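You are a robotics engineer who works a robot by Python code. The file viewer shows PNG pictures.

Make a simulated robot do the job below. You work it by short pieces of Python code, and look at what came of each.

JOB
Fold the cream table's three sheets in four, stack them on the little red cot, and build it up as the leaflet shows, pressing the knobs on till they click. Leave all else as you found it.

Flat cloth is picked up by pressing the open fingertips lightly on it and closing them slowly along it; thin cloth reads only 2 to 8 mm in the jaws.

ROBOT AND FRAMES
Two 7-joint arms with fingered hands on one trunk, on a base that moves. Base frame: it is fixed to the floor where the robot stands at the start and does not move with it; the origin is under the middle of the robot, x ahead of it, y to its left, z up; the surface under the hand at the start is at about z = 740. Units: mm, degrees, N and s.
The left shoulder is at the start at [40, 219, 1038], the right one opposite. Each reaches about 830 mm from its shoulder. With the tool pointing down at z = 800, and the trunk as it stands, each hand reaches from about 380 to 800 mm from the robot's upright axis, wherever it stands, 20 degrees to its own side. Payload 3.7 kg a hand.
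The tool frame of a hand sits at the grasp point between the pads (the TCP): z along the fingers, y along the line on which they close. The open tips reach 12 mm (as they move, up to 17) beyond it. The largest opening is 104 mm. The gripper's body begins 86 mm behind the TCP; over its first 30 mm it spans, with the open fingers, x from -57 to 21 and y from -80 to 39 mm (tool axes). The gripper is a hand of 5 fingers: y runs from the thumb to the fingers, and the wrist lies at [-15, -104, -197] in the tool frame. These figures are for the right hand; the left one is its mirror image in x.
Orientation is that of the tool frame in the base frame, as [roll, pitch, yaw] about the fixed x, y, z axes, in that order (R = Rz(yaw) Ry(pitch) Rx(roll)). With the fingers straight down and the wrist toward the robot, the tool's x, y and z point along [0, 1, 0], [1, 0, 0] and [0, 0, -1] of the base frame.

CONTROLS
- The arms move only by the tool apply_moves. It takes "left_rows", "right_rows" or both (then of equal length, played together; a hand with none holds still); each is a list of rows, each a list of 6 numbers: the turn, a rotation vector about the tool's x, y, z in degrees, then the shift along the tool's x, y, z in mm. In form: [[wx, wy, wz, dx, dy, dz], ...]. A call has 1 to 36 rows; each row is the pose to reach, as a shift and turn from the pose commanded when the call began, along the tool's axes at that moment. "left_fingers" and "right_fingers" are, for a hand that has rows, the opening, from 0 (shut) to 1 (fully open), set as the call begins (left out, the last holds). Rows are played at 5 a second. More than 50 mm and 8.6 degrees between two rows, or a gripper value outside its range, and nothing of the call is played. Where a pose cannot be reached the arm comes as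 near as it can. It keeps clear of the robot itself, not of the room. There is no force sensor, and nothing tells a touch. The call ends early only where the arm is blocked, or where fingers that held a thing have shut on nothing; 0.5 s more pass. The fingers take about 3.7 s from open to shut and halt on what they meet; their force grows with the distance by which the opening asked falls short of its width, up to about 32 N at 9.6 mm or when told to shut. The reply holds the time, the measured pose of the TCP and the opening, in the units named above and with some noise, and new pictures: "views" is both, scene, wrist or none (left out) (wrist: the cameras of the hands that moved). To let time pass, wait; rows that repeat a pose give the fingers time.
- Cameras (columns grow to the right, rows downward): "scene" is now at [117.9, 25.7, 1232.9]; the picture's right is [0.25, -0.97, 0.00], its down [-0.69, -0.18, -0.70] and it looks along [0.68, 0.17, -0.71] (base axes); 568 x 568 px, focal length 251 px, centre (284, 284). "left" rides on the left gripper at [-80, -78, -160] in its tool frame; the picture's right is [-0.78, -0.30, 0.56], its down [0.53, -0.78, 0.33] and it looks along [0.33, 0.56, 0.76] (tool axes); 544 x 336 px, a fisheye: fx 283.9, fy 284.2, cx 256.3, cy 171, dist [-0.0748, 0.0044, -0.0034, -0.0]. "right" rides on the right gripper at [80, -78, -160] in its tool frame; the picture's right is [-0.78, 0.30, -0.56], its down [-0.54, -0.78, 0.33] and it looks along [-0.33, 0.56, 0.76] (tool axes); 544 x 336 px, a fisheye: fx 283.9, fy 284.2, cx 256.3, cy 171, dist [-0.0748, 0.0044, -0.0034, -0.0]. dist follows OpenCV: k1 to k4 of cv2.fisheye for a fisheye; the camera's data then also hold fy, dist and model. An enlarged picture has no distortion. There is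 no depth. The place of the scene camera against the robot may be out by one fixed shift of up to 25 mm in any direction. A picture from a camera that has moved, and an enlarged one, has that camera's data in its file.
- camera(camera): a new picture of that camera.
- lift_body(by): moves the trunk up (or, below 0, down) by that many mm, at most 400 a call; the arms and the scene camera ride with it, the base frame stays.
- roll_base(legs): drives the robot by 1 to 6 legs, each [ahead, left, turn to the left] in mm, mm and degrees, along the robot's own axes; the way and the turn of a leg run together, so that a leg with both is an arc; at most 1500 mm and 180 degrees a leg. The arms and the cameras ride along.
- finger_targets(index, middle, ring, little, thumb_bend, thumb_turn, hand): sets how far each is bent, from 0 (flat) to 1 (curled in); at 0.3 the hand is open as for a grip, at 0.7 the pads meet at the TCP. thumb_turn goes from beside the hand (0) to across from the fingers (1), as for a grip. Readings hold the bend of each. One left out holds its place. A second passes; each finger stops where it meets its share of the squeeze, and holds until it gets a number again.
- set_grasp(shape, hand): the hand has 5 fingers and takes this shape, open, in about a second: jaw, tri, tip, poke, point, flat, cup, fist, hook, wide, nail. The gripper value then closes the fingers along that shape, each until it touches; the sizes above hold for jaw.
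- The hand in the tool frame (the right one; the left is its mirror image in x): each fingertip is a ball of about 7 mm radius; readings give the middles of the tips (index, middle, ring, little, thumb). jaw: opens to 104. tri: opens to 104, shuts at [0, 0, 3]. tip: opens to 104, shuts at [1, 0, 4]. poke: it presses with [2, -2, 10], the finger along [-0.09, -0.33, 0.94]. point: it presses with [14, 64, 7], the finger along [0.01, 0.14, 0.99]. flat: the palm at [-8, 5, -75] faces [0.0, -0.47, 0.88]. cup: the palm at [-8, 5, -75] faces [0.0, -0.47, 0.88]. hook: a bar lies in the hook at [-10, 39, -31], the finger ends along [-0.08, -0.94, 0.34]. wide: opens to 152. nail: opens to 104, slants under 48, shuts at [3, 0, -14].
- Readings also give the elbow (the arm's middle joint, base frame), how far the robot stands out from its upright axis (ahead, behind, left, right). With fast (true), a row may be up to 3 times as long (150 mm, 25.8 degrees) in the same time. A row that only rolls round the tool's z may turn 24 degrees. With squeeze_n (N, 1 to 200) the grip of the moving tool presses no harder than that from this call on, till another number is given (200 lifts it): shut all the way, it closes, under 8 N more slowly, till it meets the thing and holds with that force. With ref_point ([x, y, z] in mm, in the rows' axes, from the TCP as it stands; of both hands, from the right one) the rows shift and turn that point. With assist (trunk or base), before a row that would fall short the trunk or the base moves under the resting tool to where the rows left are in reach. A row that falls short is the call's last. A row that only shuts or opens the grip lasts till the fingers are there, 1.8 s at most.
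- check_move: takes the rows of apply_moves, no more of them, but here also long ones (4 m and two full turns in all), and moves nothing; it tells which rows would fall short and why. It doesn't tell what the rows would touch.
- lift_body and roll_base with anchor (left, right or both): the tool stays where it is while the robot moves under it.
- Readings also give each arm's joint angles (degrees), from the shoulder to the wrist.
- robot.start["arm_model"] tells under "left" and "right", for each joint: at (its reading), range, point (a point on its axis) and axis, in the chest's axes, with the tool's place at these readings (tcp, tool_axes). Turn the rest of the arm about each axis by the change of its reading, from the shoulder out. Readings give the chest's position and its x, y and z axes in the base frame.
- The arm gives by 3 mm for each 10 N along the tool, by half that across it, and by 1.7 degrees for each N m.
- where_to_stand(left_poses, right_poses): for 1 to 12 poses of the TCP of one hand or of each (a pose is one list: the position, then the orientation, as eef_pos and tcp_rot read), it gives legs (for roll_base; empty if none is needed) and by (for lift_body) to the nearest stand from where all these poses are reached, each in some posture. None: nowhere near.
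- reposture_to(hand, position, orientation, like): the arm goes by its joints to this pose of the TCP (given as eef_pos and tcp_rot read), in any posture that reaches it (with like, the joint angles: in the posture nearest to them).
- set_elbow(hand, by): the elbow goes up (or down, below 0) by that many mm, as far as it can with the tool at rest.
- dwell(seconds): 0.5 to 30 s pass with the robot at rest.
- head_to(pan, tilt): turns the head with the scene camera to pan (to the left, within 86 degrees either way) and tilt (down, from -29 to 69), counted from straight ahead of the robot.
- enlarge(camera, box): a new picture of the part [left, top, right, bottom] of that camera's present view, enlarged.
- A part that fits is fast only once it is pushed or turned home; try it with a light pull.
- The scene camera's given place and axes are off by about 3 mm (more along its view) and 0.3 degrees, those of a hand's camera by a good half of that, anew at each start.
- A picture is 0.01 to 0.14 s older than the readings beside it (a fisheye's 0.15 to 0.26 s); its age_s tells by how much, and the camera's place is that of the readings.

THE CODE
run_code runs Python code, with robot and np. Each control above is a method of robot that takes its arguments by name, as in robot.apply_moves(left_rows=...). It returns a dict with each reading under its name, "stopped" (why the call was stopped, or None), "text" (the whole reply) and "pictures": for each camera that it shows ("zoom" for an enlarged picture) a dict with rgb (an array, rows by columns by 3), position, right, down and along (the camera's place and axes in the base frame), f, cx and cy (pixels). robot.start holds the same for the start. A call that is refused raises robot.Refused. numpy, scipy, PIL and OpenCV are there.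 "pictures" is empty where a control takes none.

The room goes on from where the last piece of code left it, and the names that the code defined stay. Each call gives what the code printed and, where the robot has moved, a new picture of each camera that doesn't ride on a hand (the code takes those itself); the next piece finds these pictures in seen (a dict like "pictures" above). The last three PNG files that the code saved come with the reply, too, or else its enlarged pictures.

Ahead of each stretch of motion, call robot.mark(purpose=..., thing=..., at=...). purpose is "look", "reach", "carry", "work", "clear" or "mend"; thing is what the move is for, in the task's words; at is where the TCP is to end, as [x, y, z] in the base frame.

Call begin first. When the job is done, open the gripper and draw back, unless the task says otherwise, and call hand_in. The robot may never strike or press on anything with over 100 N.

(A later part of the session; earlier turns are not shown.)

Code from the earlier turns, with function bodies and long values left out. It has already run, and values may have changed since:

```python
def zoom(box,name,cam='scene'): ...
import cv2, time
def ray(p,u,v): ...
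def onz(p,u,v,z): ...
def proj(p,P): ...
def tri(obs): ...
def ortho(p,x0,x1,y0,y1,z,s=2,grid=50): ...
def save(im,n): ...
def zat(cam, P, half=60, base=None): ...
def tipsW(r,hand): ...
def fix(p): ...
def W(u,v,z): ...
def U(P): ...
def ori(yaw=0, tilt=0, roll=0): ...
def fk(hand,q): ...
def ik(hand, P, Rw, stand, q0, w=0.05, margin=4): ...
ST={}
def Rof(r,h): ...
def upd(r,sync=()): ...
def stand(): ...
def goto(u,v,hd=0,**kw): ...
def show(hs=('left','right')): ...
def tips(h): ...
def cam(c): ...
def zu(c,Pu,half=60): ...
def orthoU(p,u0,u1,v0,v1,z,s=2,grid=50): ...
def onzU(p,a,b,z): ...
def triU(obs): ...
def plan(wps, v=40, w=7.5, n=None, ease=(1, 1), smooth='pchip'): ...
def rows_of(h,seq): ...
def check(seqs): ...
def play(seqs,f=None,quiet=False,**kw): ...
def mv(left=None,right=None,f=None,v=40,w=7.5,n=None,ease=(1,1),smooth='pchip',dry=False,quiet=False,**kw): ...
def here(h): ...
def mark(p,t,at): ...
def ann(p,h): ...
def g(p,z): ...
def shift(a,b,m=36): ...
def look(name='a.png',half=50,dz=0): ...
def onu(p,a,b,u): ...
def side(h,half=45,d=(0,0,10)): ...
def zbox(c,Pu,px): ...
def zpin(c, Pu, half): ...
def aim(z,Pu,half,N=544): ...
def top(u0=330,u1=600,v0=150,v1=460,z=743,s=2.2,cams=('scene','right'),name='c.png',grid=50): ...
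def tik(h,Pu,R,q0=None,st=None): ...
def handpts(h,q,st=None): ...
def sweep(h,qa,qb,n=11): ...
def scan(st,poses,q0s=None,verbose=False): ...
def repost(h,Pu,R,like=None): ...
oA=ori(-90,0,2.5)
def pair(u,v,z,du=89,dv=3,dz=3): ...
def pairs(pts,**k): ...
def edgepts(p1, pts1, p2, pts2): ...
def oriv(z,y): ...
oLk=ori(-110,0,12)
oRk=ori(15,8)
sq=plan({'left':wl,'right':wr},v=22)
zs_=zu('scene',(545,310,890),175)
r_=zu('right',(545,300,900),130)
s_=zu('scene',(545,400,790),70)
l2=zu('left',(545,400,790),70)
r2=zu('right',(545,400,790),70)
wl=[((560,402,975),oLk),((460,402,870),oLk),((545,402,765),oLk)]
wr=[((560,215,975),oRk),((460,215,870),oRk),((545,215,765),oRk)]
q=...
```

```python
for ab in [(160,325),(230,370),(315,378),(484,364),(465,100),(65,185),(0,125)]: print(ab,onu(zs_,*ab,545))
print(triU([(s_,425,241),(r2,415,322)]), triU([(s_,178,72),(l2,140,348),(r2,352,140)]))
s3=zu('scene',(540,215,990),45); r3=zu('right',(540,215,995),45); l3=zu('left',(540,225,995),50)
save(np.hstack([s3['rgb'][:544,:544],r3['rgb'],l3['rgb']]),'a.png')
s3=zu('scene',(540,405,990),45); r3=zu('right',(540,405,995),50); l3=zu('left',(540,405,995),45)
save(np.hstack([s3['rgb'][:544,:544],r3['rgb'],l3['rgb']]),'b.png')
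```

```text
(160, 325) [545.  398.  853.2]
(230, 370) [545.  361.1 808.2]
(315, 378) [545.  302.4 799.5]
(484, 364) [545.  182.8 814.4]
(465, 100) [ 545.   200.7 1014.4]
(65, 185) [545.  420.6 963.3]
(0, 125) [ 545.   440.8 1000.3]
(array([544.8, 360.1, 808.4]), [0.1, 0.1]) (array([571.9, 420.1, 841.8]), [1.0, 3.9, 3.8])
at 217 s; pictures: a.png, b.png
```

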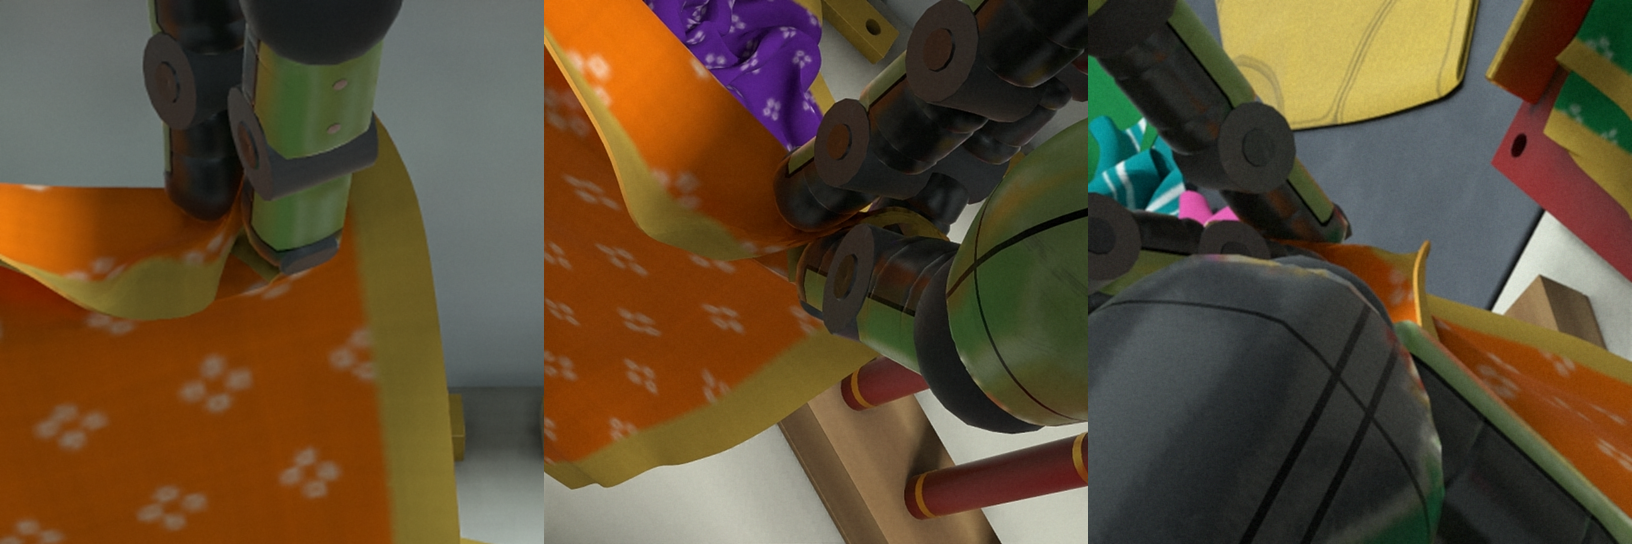

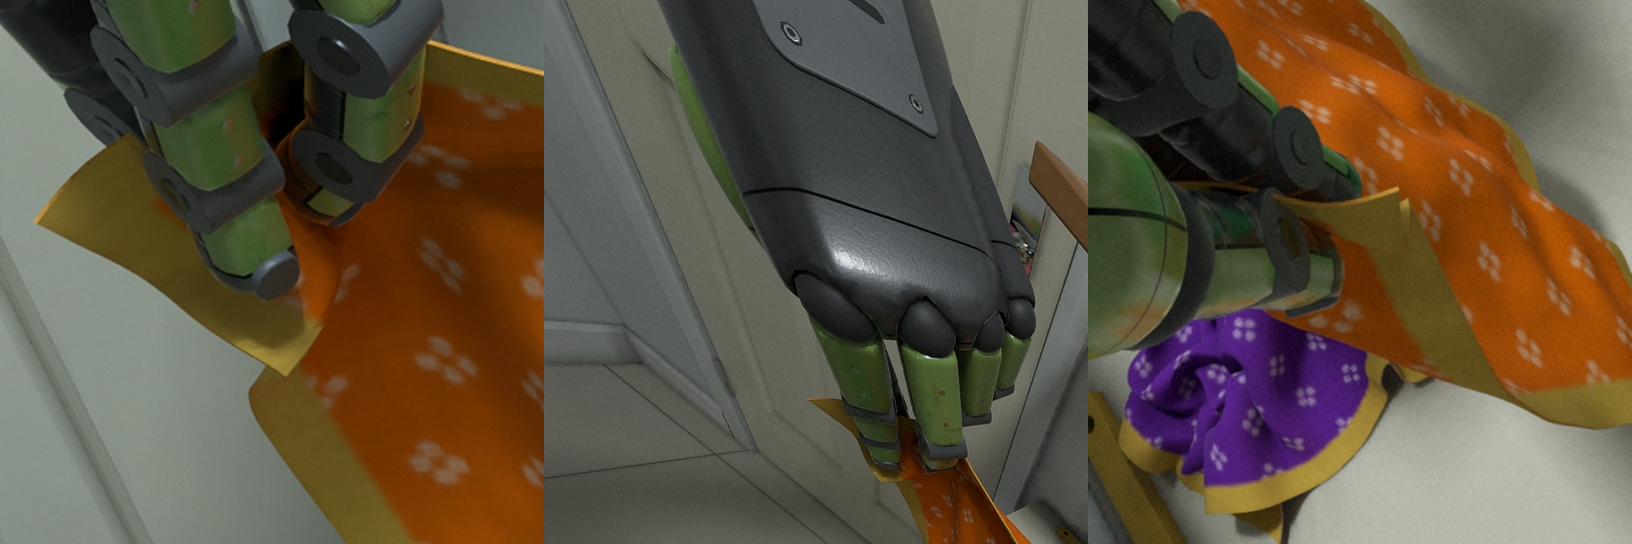

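```python
wl=[((575,404,990),oLk),((578,404,962),oLk),((562,404,945),oLk),((455,404,845),oLk)]
wr=[((575,216,988),oRk),((578,216,958),oRk),((562,216,941),oRk),((455,216,838),oRk)]
mv(wl,wr,dry=True)
mark('work','orange sheet',(455,404,845))
r=mv(wl,wr,v=20)
top(400,640,150,470,s=2.8,cams=('scene',),grid=20)
save(np.hstack([zu('left',(500,340,760),130)['rgb'],zu('right',(500,280,760),130)['rgb']]),'b.png')
```

```text
9 rows
every row is in reach
left fingertips at the last pose, as now bent (base frame): [[398.0, 453.0, 839.0], [416.0, 449.0, 842.0], [417.0, 456.0, 915.0], [428.0, 453.0, 922.0], [408.0, 459.0, 840.0]]
right fingertips at the last pose, as now bent (base frame): [[424.0, 276.0, 835.0], [433.0, 259.0, 834.0], [424.0, 238.0, 902.0], [426.0, 227.0, 906.0], [419.0, 262.0, 833.0]]
left tcp [455.5 403.6 845.4] err [ 0.5 -0.4  0.4] 0.4 w 0.0 q [ 120.   61. -126.  115.  -47.   53.   99.] elb [ 262.  708. 1109.]
right tcp [455.4 217.9 838.9] err [0.4 1.9 0.9] 0.1 w 0.0 q [  73.   24.  -79.  134.   36. -101.   82.] elb [ 396. -110.  954.]
t 220.2 stopped None chest [  71.7  220.8 1035.7]
at 220 s; pictures: scene, c.png, b.png
```

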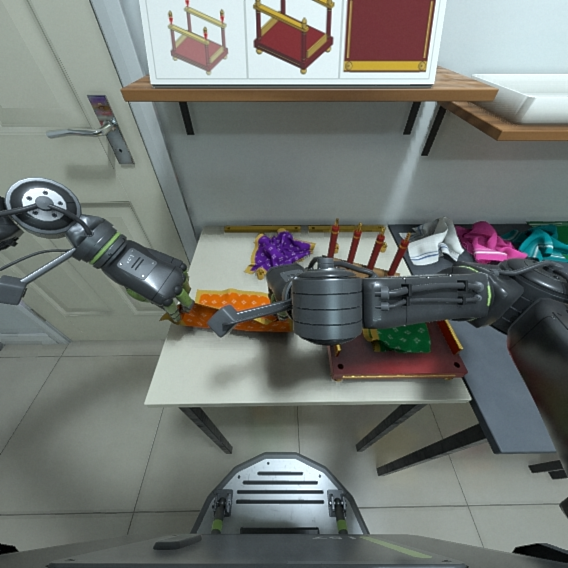

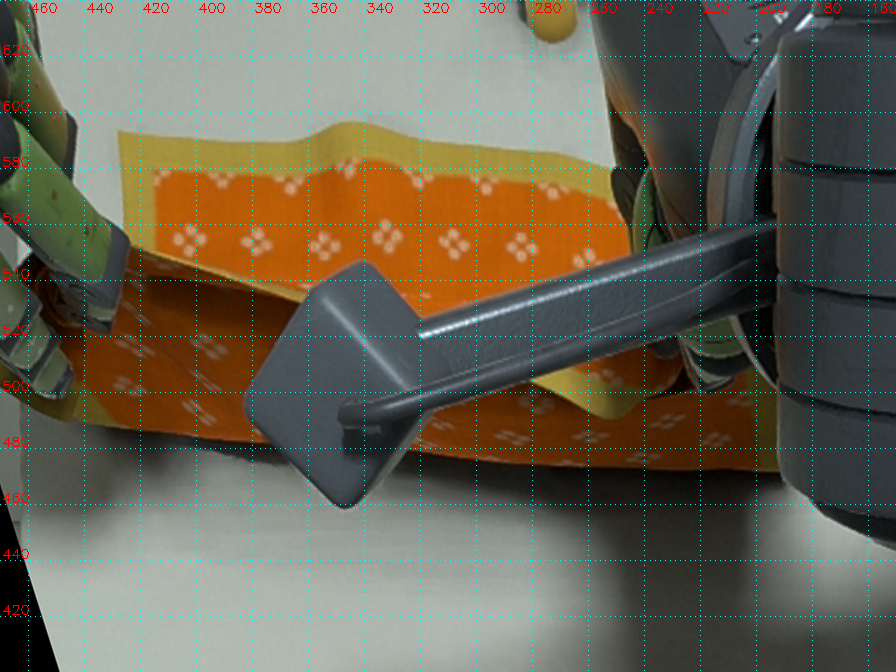

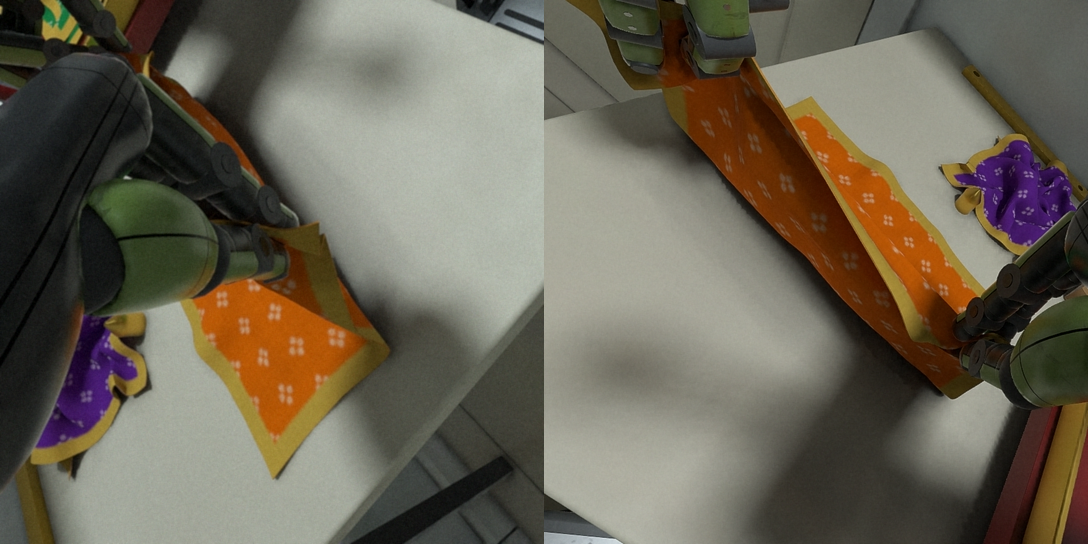

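```python
wl=[((458,406,832),oLk),((490,406,832),oLk),((540,405,795),oLk),((565,404,765),oLk)]
wr=[((450,216,822),oRk),((470,215,822),oRk),((508,214,793),oRk),((525,213,767),oRk)]
mv(wl,wr,dry=True)
mark('work','orange sheet',(565,404,765))
r=mv(wl,wr,v=16)
top(420,640,150,470,s=2.8,cams=('scene',),grid=20)
top(420,640,150,470,s=2.8,cams=('right',),grid=20,name='a.png')
save(np.hstack([zu('left',(540,380,760),90)['rgb'],zu('right',(520,230,760),80)['rgb']]),'b.png')
```

```text
7 rows
every row is in reach
left fingertips at the last pose, as now bent (base frame): [[507.0, 465.0, 759.0], [525.0, 461.0, 761.0], [527.0, 468.0, 835.0], [537.0, 466.0, 842.0], [518.0, 472.0, 760.0]]
right fingertips at the last pose, as now bent (base frame): [[494.0, 281.0, 764.0], [504.0, 265.0, 763.0], [494.0, 243.0, 831.0], [496.0, 231.0, 835.0], [489.0, 267.0, 763.0]]
left tcp [563.5 401.7 765.9] err [-1.5 -2.3  0.9] 0.7 w 0.0 q [ 100.   46. -120.   86.  -40.   54.   82.] elb [ 344.  653. 1068.]
right tcp [525.5 215.4 768.4] err [0.5 2.4 1.4] 0.4 w 0.0 q [ 67.  27. -84. 119.  27. -83.  75.] elb [ 380. -126.  926.]
t 222.9 stopped None chest [  72.3  220.6 1035.6]
at 223 s; pictures: scene, c.png, a.png, b.png
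```

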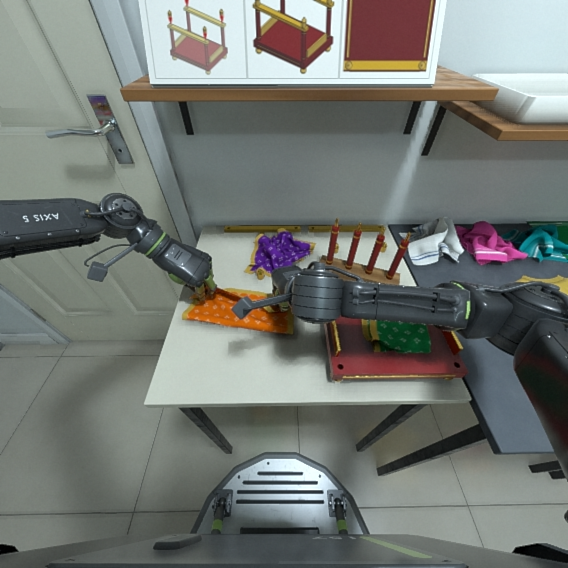

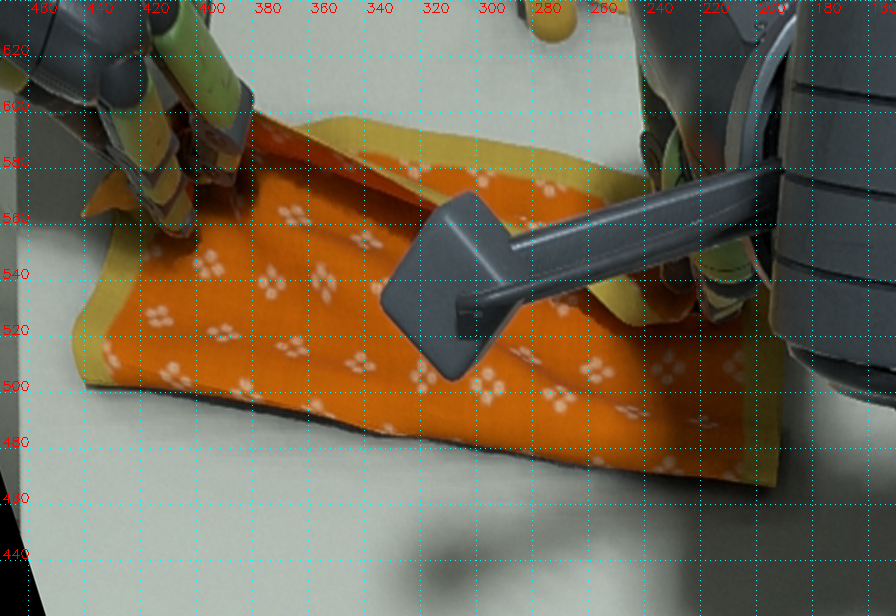

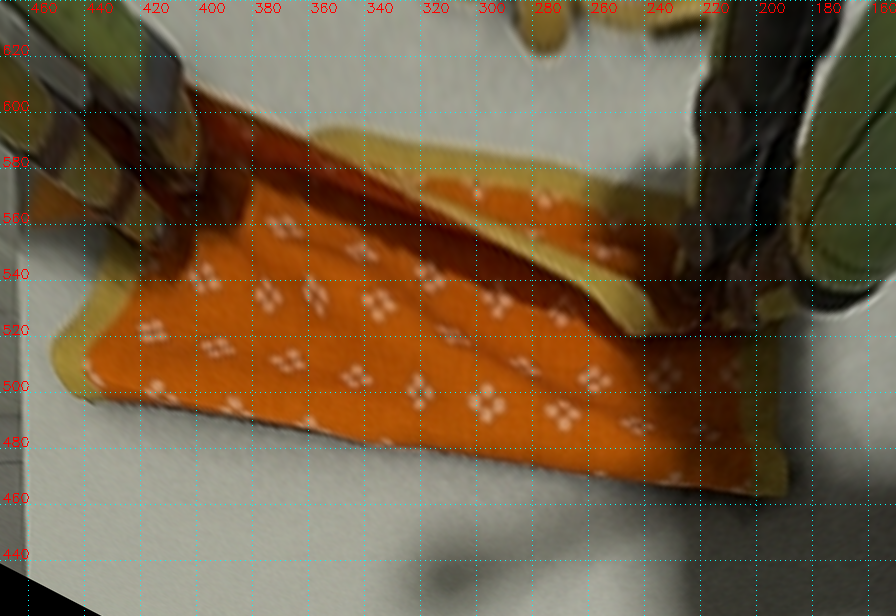

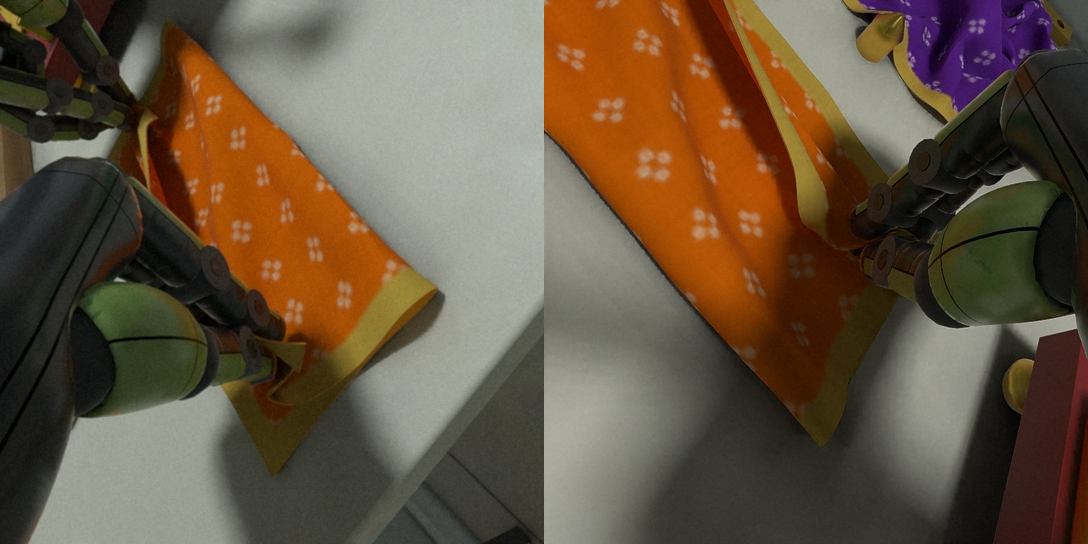

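```python
r=mv([((545,399,790),oLk),((522,399,808),oLk),((551,399,764),oLk)],[((524,214,768),oRk),((524,214,768),oRk),((525,213,764),oRk)],v=16)
top(420,640,150,470,s=2.8,cams=('right',),grid=20,name='a.png')
mark('clear','orange sheet',(560,400,830))
r=mv([((551,399,764),oLk)],[((525,213,764),oRk)],n=1,f=22,squeeze_n=200,quiet=True)
r=mv([((562,400,775),oLk),((575,405,815),oLk),((540,430,850),ori(-100,0,6))],[((540,212,772),oRk),((552,208,810),oRk),((560,180,860),ori(45,4))],v=22)
top(420,640,150,470,s=2.8,cams=('scene',),grid=20)
save(np.hstack([zu('left',(530,340,745),110)['rgb'],zu('right',(520,270,745),110)['rgb']]),'b.png')
```

```text
left tcp [550.8 398.3 765.1] err [-0.2 -0.7  1.1] 0.2 w 0.0 q [ 102.   47. -122.   90.  -40.   52.   83.] elb [ 337.  660. 1072.]
right tcp [525.3 213.3 764.6] err [0.3 0.3 0.6] 0.1 w 0.0 q [ 67.  27. -84. 119.  26. -83.  75.] elb [ 379. -128.  924.]
t 225.2 stopped None chest [  72.3  220.6 1035.4]
left tcp [540.5 429.7 850.5] err [ 0.5 -0.3  0.5] 0.1 w 23.5 q [ 114.   52. -123.   93.  -39.   60.   98.] elb [ 305.  679. 1113.]
right tcp [560.1 179.5 859.6] err [ 0.1 -0.5 -0.4] 0.2 w 24.6 q [ 80.  38. -75. 110.  67. -64.  28.] elb [ 369. -178.  997.]
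t 229.1 stopped None chest [  72.2  220.4 1036.2]
at 229 s; pictures: scene, a.png, c.png, b.png
```

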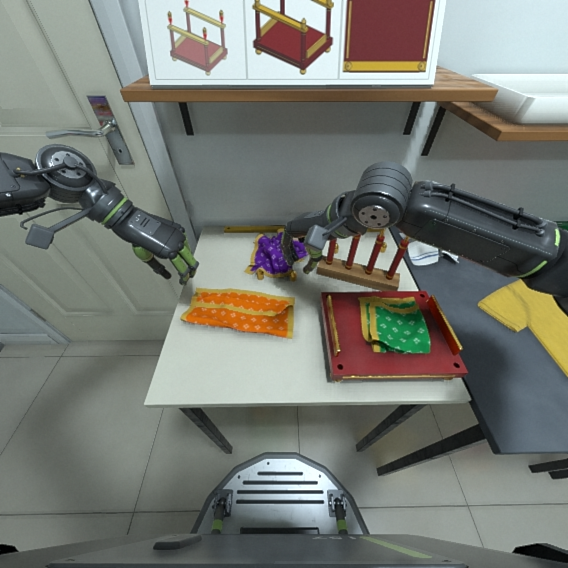

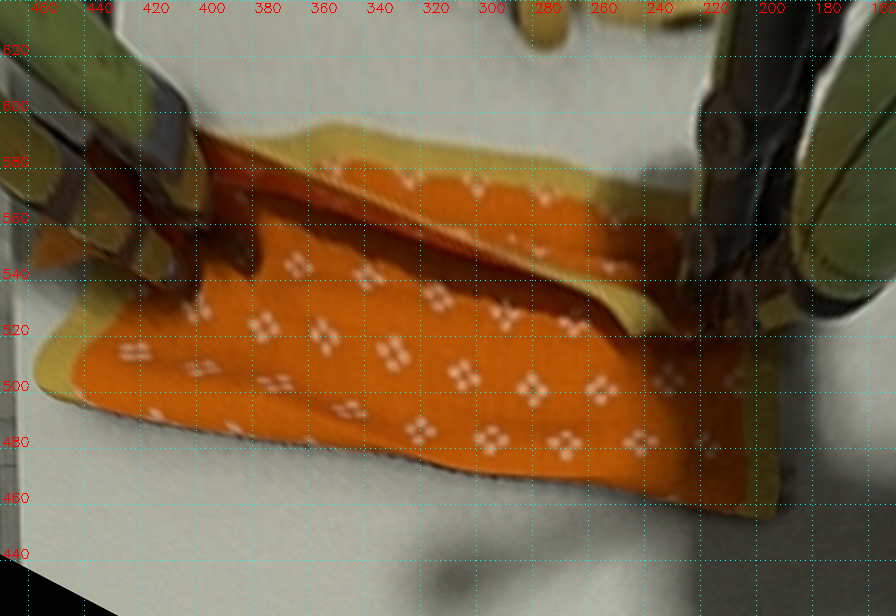

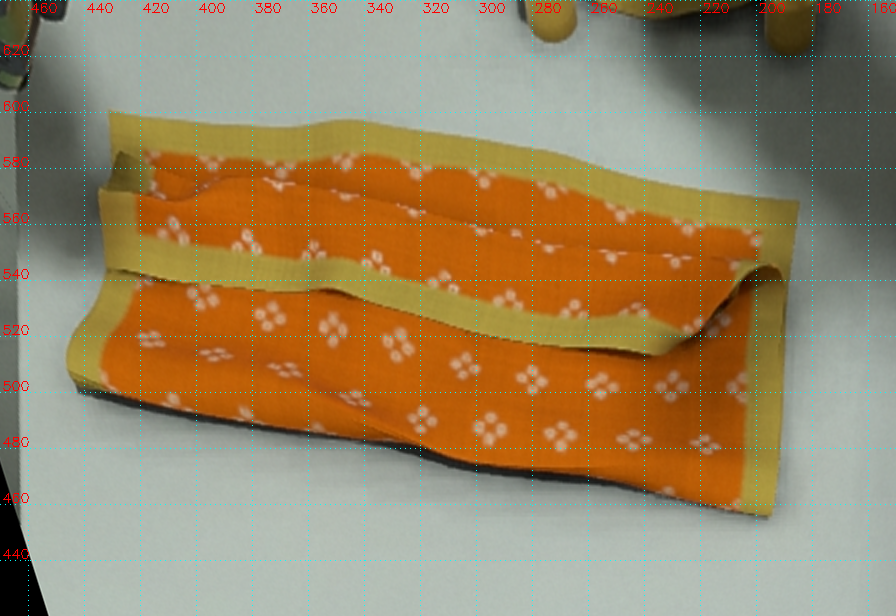

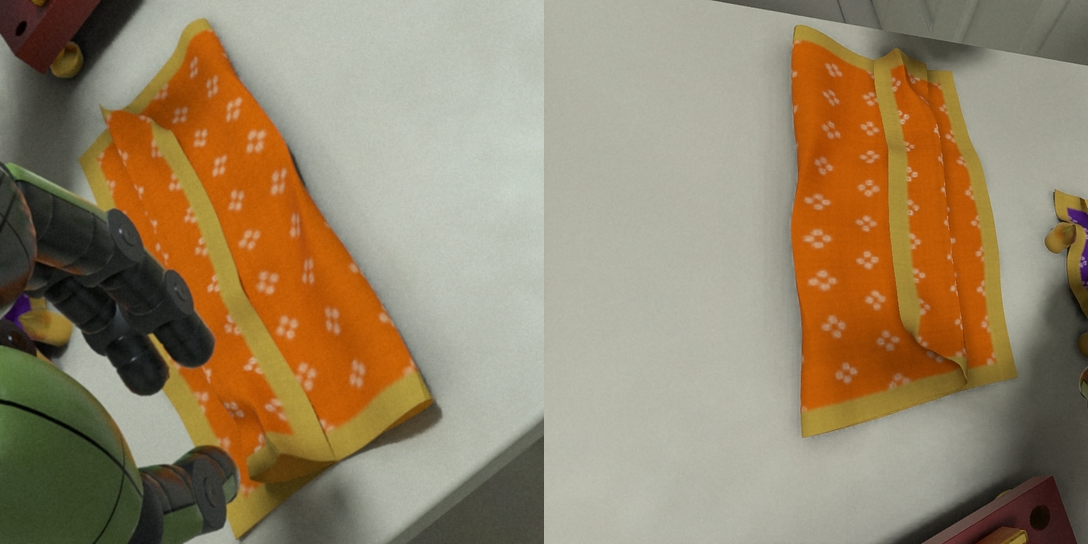

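```python
oCl=ori(-14,0,-2); oCr=ori(-4,0,2)
qb=tik('left',(505,430,830),oCl,q0=[70,55,-80,120,45,-70,55])
sweep('left',ST['left_joint angles'],qb)
q=tik('left',(505,420,752),oCl,qb); q=tik('left',(450,420,760),oCl,q)
q=tik('right',(468,215,755),oCr); q=tik('right',(440,215,765),oCr,q)
q=tik('left',(505,420,752),oCl)
```

```text
left [505 430 830] [ 74.  67. -74. 129.  59. -69.  52.] 0.0 0.0 elbow [ 250.  722. 1004.]
0.0 tip [540. 428. 842.] min [436. 371. 842.] max [ 582.  533. 1050.]
0.1 tip [556. 365. 865.] min [430. 309. 852.] max [ 593.  519. 1040.]
0.2 tip [575. 324. 898.] min [425. 271. 872.] max [ 608.  508. 1033.]
0.3 tip [596. 304. 928.] min [422. 256. 893.] max [ 625.  499. 1049.]
0.4 tip [617. 303. 949.] min [422. 261. 908.] max [ 642.  492. 1057.]
0.5 tip [633. 317. 954.] min [425. 280. 911.] max [ 655.  487. 1055.]
0.6 tip [639. 338. 942.] min [428. 308. 901.] max [ 668.  482. 1044.]
0.7 tip [630. 362. 917.] min [430. 337. 882.] max [ 670.  480. 1030.]
0.8 tip [605. 386. 883.] min [427. 357. 857.] max [ 653.  478. 1022.]
0.9 tip [563. 408. 848.] min [418. 356. 835.] max [ 616.  483. 1024.]
1.0 tip [505. 430. 819.] min [399. 357. 819.] max [ 563.  491. 1026.]
left [505 420 752] [ 64.  64. -80. 126.  45. -62.  57.] 0.0 0.0 elbow [254. 715. 974.]
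left [450 420 760] [ 62.  70. -80. 138.  41. -64.  63.] 0.0 0.0 elbow [226. 729. 982.]
right [468 215 755] [  63.   19.  -82.  121.   29. -105.   94.] 0.0 0.0 elbow [383. -88. 900.]
right [440 215 765] [  63.   18.  -82.  127.   30. -110.   97.] 0.0 0.0 elbow [384. -82. 898.]
left [505 420 752] [ 117.   53. -143.  126.   39.  -40.   87.] 0.1 0.0 elbow [ 299.  682. 1115.]
at 229 s; pictures: none, as the robot has not moved
```

```python
oCl=ori(-12,0,-2); oCr=ori(-5,0,3)
wl=[((520,428,825),ori(-55,0,2)),((507,418,772),oCl)]
wr=[((500,200,825),ori(18,2,2)),((470,212,772),oCr)]
mv(wl,wr,dry=True)
```

```text
15 rows
left hand would fall short: row 15 (row 15: joint 5, 7 at its end (1 is at the shoulder); short by 4.0 mm and 2.0 degrees; another posture of the arm reaches the last pose; with assist the robot looks for a place from which the rows are in reach)
left fingertips at the last pose, as now bent (base frame): [[473.0, 463.0, 768.0], [475.0, 480.0, 768.0], [452.0, 501.0, 826.0], [452.0, 512.0, 833.0], [437.0, 475.0, 769.0]]
right fingertips at the last pose, as now bent (base frame): [[461.0, 274.0, 768.0], [462.0, 257.0, 768.0], [437.0, 236.0, 825.0], [435.0, 225.0, 832.0], [424.0, 264.0, 770.0]]
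at 229 s; pictures: scene
```

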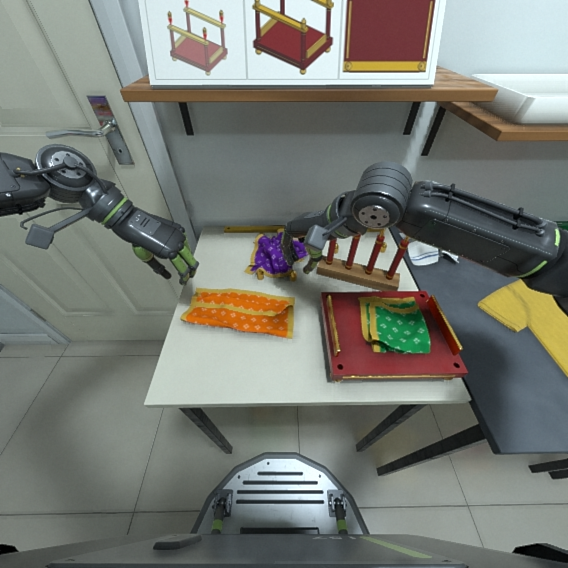

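```python
mark('mend','orange sheet',(470,212,775))
r=mv(None,[((500,195,825),ori(18,2,2)),((470,208,775),oCr)],f=24)
qb=tik('left',(508,435,840),oCl,q0=[70,55,-75,120,55,-70,55])
mark('mend','orange sheet',(508,435,840))
r=repost('left',(508,435,840),oCl,like=qb)
r=mv([((507,418,772),oCl)],None,f=24,v=25)
for h in('left','right'): print(tips(h)[[0,1,4]].round(1))
a=zu('left',(505,415,748),50); b=zu('right',(470,215,748),50)
save(np.hstack([orthoU(a,460,560,370,460,744,s=5.4,grid=10),orthoU(b,430,530,175,265,744,s=5.4,grid=10)]),'a.png')
save(np.hstack([a['rgb'],b['rgb']]),'b.png')
```

```text
right tcp [470.5 207.7 774.4] err [ 0.5 -0.3 -0.6] 0.4 w 25.5 q [  69.   21.  -84.  124.   35. -104.   98.] elb [392. -97. 931.]
t 231.5 stopped None chest [  71.9  220.8 1036.9]
left [508 435 840] [ 73.  67. -71. 128.  60. -71.  52.] 0.0 0.0 elbow [ 250.  722. 1004.]
left tcp [507.6 435.1 840.7] err [0. 0. 0.] 0.0 w 23.2 q [ 74.  66. -71. 129.  60. -72.  52.] elb [ 252.  722. 1002.]
t 235.0 stopped None chest [  71.8  220.9 1036. ]
left tcp [507.3 418.  771.5] err [ 0.3 -0.  -0.5] 0.4 w 24.8 q [ 64.  63. -75. 128.  47. -66.  58.] elb [258. 713. 972.]
t 236.6 stopped None chest [  71.8  220.9 1036. ]
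[[524.1 404.4 768.5]
 [527.1 422.4 767.1]
 [488.1 422.  769.3]]
[[490.5 215.5 771.2]
 [488.4 198.2 772.2]
 [450.5 209.6 771.9]]
at 237 s; pictures: scene, a.png, b.png
```

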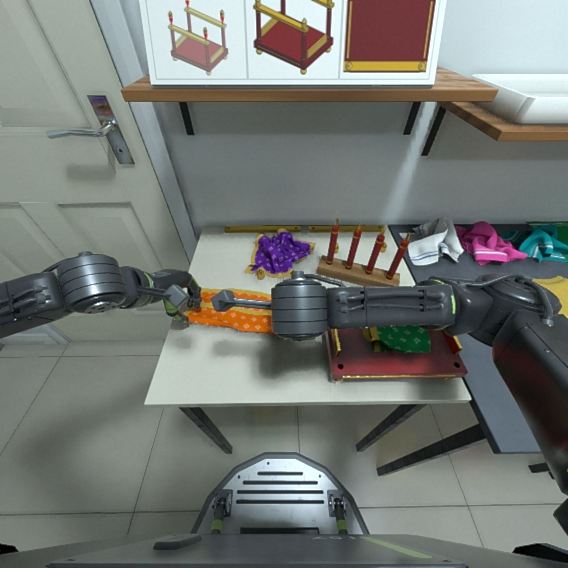

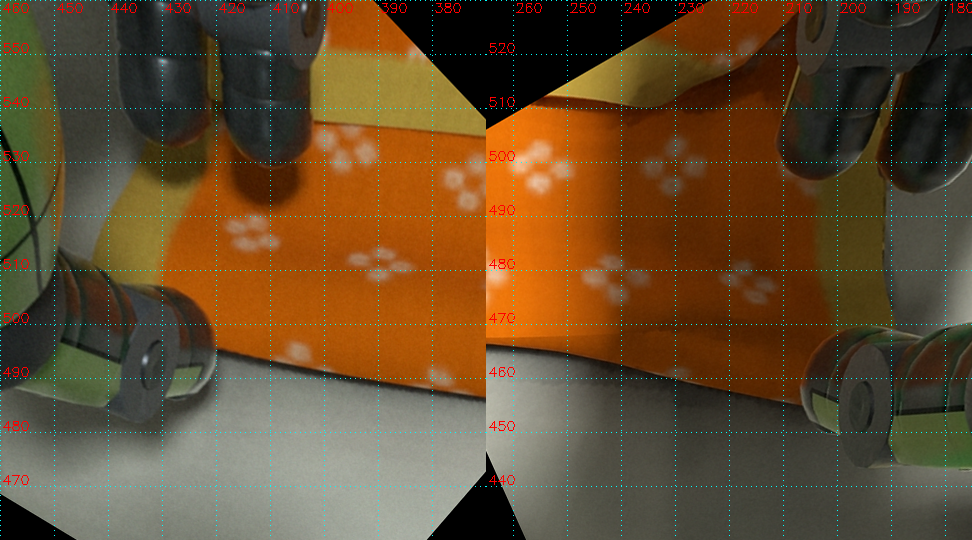

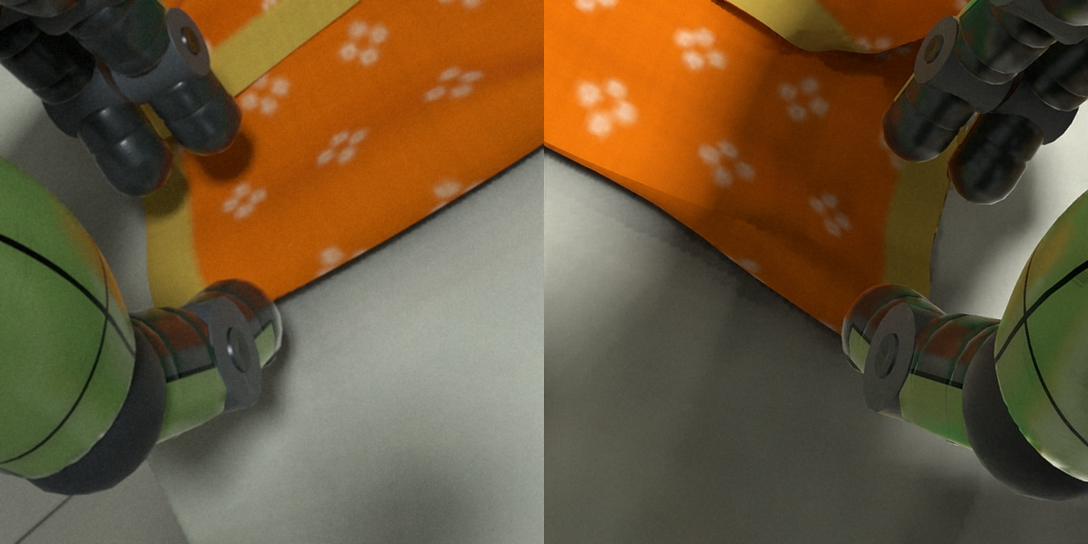

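```python
r=mv([((507,419,749.3),oCl)],[((467,210,752),oCr)],v=12)
r=mv([((507,419,749.3),oCl)],[((467,210,752),oCr)],n=1,f=0,squeeze_n=9)
for h in('left','right'): print(tips(h)[[0,1,4]].round(1))
look(half=45)
```

```text
left tcp [508.  418.2 752. ] err [ 1.  -0.8  2.7] 0.5 w 25.5 q [ 62.  63. -76. 126.  43. -64.  58.] elb [256. 712. 964.]
right tcp [467.5 209.6 753.6] err [ 0.5 -0.4  1.6] 0.5 w 26.0 q [  67.   21.  -86.  123.   31. -102.   99.] elb [389. -97. 919.]
t 238.0 stopped None chest [  70.8  220.7 1036.1]
left tcp [508.3 417.8 753.9] err [ 1.3 -1.2  4.6] 0.6 w 0.0 q [ 62.  63. -76. 126.  43. -64.  58.] elb [257. 712. 964.]
right tcp [467.  210.5 754.5] err [-0.   0.5  2.5] 0.3 w 0.0 q [  67.   21.  -86.  123.   32. -102.   99.] elb [389. -96. 919.]
t 240.3 stopped None chest [  70.3  220.8 1036.1]
[[509.6 406.9 750.1]
 [512.8 425.5 749.5]
 [498.9 419.3 749. ]]
[[470.4 219.5 750.8]
 [469.4 202.  750.5]
 [458.3 212.7 750.4]]
at 240 s; pictures: scene, a.png
```

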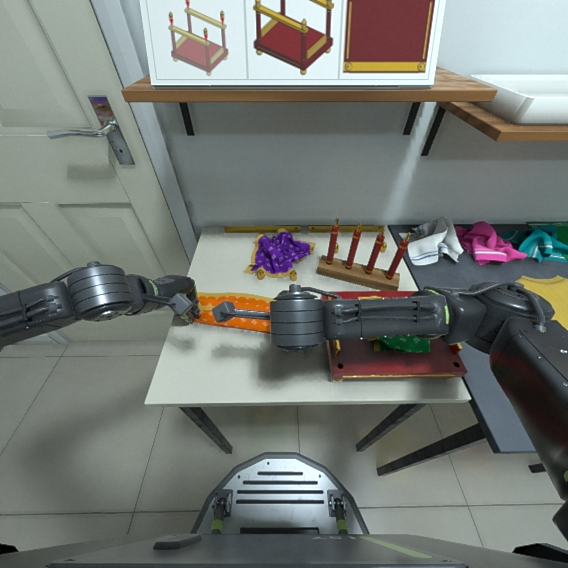

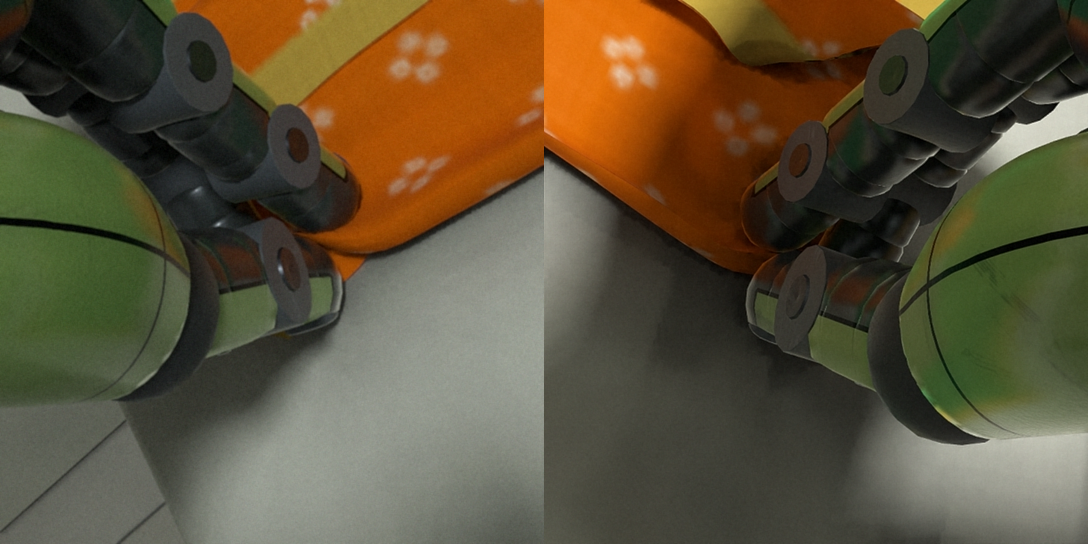

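```python
oCl2=ori(-8,0,-2); oCr2=ori(6,0,3)
mark('mend','orange sheet',(562,416,892))
r=mv([((510,418,775),oCl),((540,417,860),oCl2),((562,416,892),oCl2)],[((474,210,778),oCr),((528,208,862),oCr2),((562,207,894),oCr2)],v=22)
time.sleep(1)
zs_=zu('scene',(562,310,830),160); save(zs_['rgb'],'a.png')
save(np.hstack([zu('left',(562,330,830),110)['rgb'],zu('right',(562,290,830),110)['rgb']]),'b.png')
```

```text
left tcp [561.8 415.6 892.1] err [-0.2 -0.4  0.1] 0.2 w 0.0 q [ 80.  55. -67. 117.  63. -81.  52.] elb [ 306.  688. 1010.]
right tcp [562.1 206.6 893.9] err [ 0.1 -0.4 -0.1] 0.4 w 0.0 q [ 83.  23. -71. 108.  53. -94.  72.] elb [ 407. -105. 1006.]
t 243.2 stopped None chest [  72.2  220.7 1035.8]
at 245 s; pictures: scene, a.png, b.png
```

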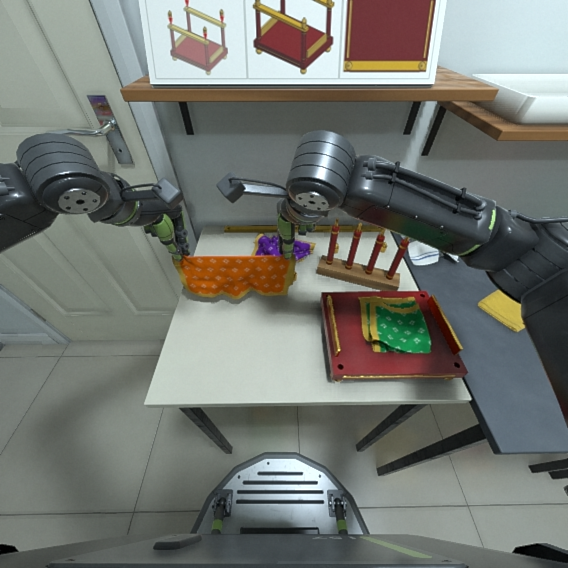

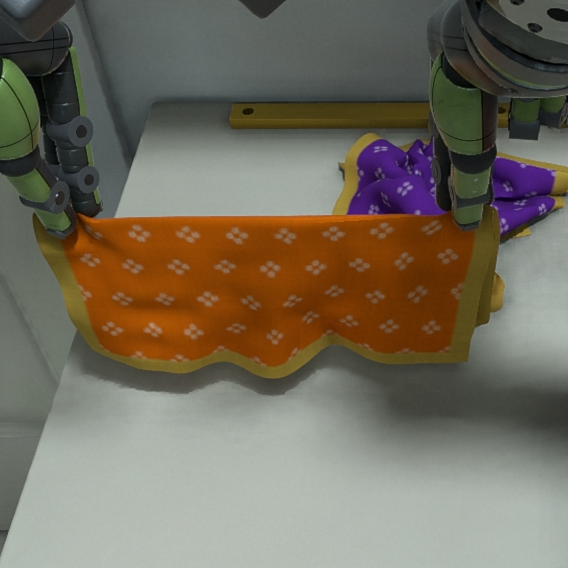

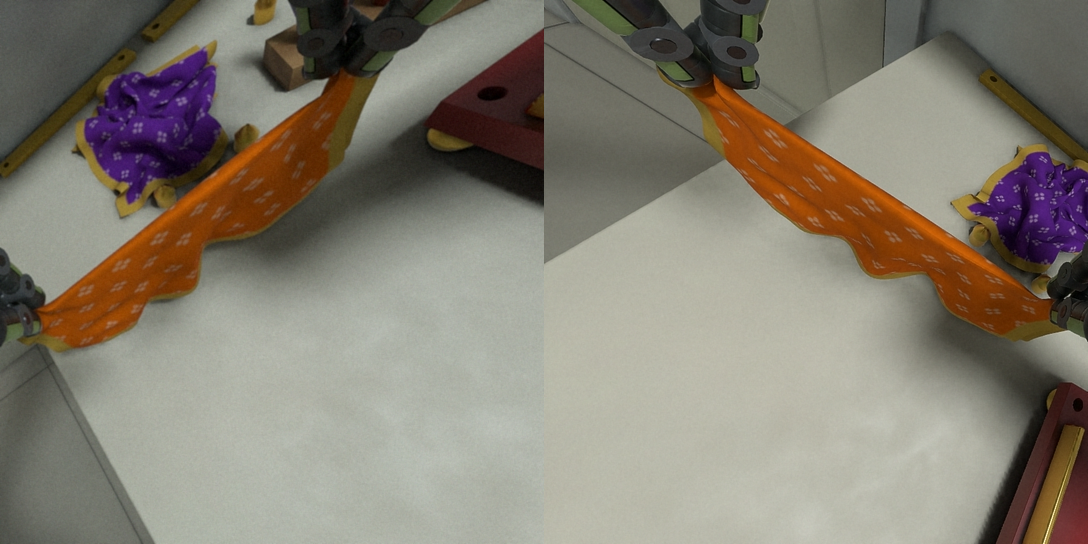

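```python
import inspect
show()
p=cam('scene'); save(p['rgb'],'s.png')
```

```text
left tcp [561.8 415.6 892.1] err [-0.2 -0.4  0.1] 0.2 w 0.0 q [ 80.  55. -67. 117.  63. -81.  52.] elb [ 306.  688. 1010.]
right tcp [562.1 206.6 893.9] err [ 0.1 -0.4 -0.1] 0.4 w 0.0 q [ 83.  23. -71. 108.  53. -94.  72.] elb [ 407. -105. 1006.]
t 243.2 stopped None chest [  72.2  220.7 1035.8]
at 247 s; pictures: s.png
```

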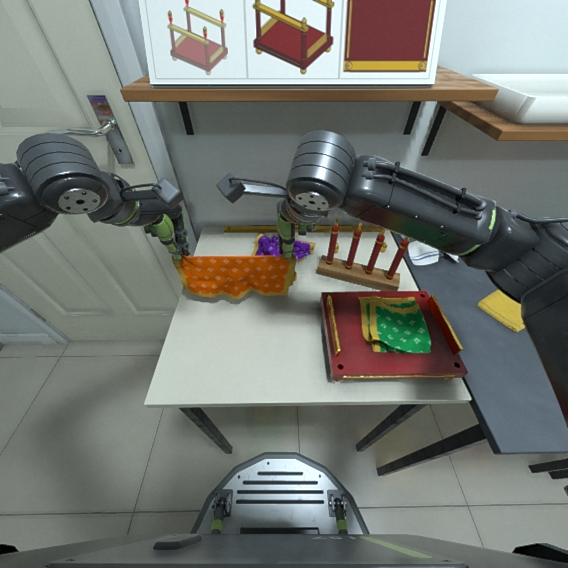

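```python
z=zu('scene',(562,311,835),150); save(z['rgb'],'a.png')
zl=cam('left'); zr=cam('right'); save(np.vstack([zl['rgb'],zr['rgb']]),'b.png')
```

```text
at 247 s; pictures: a.png, b.png
```

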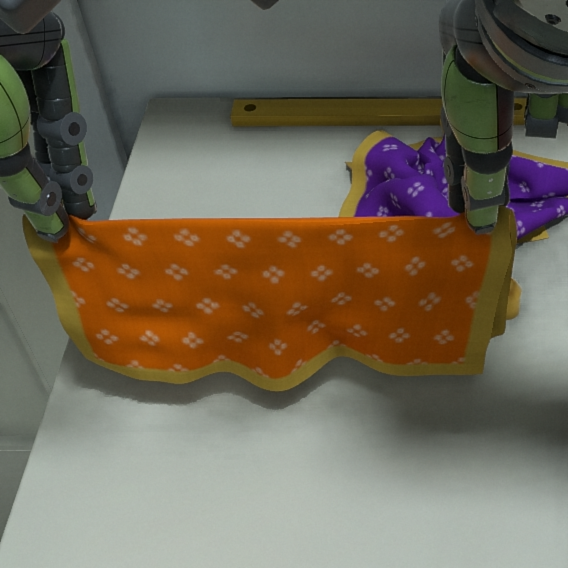

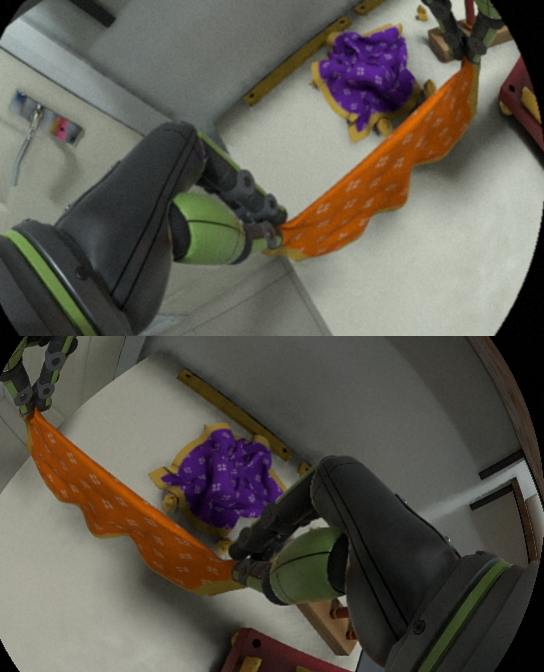

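```python
mark('work','orange sheet: lay the first fold down',(458,416,760))
L=[((572,416,868),oCl2),((556,416,845),oCl2),((480,416,775),oCl2),((458,416,760),oCl2)]
R=[((572,207,870),oCr2),((556,207,847),oCr2),((480,207,778),oCr2),((458,207,763),oCr2)]
print(mv(L,R,v=18,dry=True))
mv(L,R,v=18)
z=zu('scene',(520,311,750),160); save(z['rgb'],'a.png')
zl=cam('left'); zr=cam('right'); save(np.vstack([zl['rgb'],zr['rgb']]),'b.png')
```

```text
13 rows
every row is in reach
left fingertips at the last pose, as now bent (base frame): [[409.0, 455.0, 756.0], [412.0, 473.0, 754.0], [404.0, 493.0, 823.0], [403.0, 505.0, 828.0], [399.0, 466.0, 754.0]]
right fingertips at the last pose, as now bent (base frame): [[432.0, 267.0, 759.0], [436.0, 251.0, 759.0], [434.0, 229.0, 827.0], [436.0, 217.0, 831.0], [423.0, 256.0, 759.0]]
{'stopped': None, 'text': 'every row is in reach\nleft fingertips at the last pose, as now bent (base frame): [[409.0, 455.0, 756.0], [412.0, 473.0, 754.0], [404.0, 493.0, 823.0], [403.0, 505.0, 828.0], [399.0, 466.0, 754.0]]\nright fingertips at the last pose, as now bent (base frame): [[432.0, 267.0, 759.0], [436.0, 251.0, 759.0], [434.0, 229.0, 827.0], [436.0, 217.0, 831.0], [423.0, 256.0, 759.0]]', 'every row is in reach': '', 'left fingertips at the last pose, as now bent (base frame)': [[409.0, 455.0, 756.0], [412.0, 473.0, 754.0], [404.0, 493.0, 823.0], [403.0, 505.0, 828.0], [399.0, 466.0, 754.0]], 'right fingertips at the last pose, as now bent (base frame)': [[432.0, 267.0, 759.0], [436.0, 251.0, 759.0], [434.0, 229.0, 827.0], [436.0, 217.0, 831.0], [423.0, 256.0, 759.0]], 'pictures': {}}
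left tcp [459.2 416.  759.6] err [ 1.2 -0.  -0.4] 0.4 w 0.0 q [ 58.  66. -75. 138.  38. -72.  68.] elb [238. 720. 965.]
right tcp [458.7 206.5 763.1] err [ 0.7 -0.5  0.1] 0.2 w 0.0 q [ 66.  26. -84. 127.  33. -96.  88.] elb [ 380. -120.  922.]
t 250.9 stopped None chest [  71.5  220.9 1037. ]
at 251 s; pictures: scene, a.png, b.png
```

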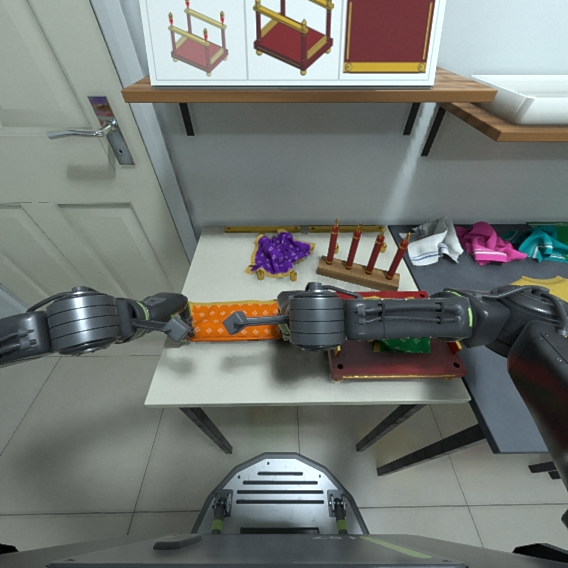

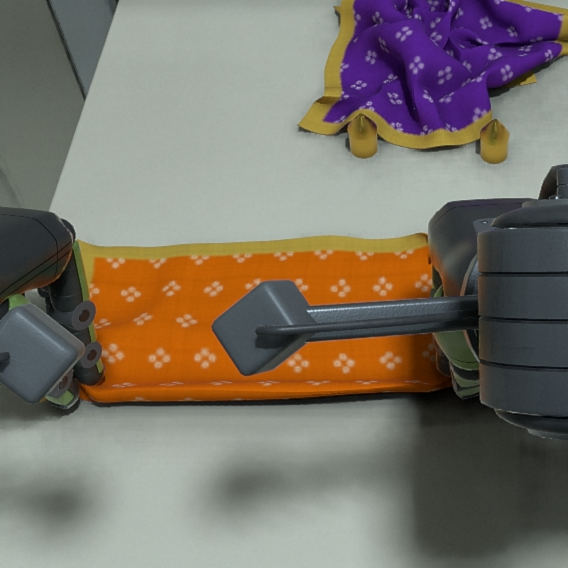

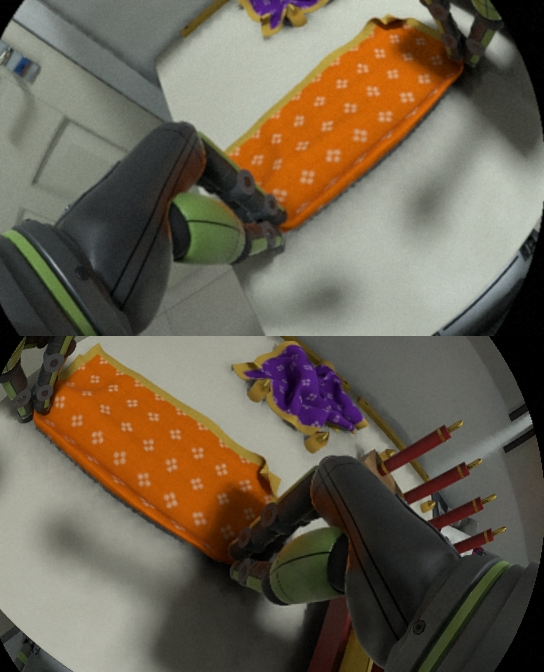

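```python
ps=top(420,620,160,460,746,s=2.0,cams=('left','right'),name='a.png')
zl=zu('left',(560,215,748),60); zr=zu('right',(560,215,748),60); save(np.hstack([zl['rgb'],zr['rgb']]),'b.png')
```

```text
at 251 s; pictures: a.png, b.png
```

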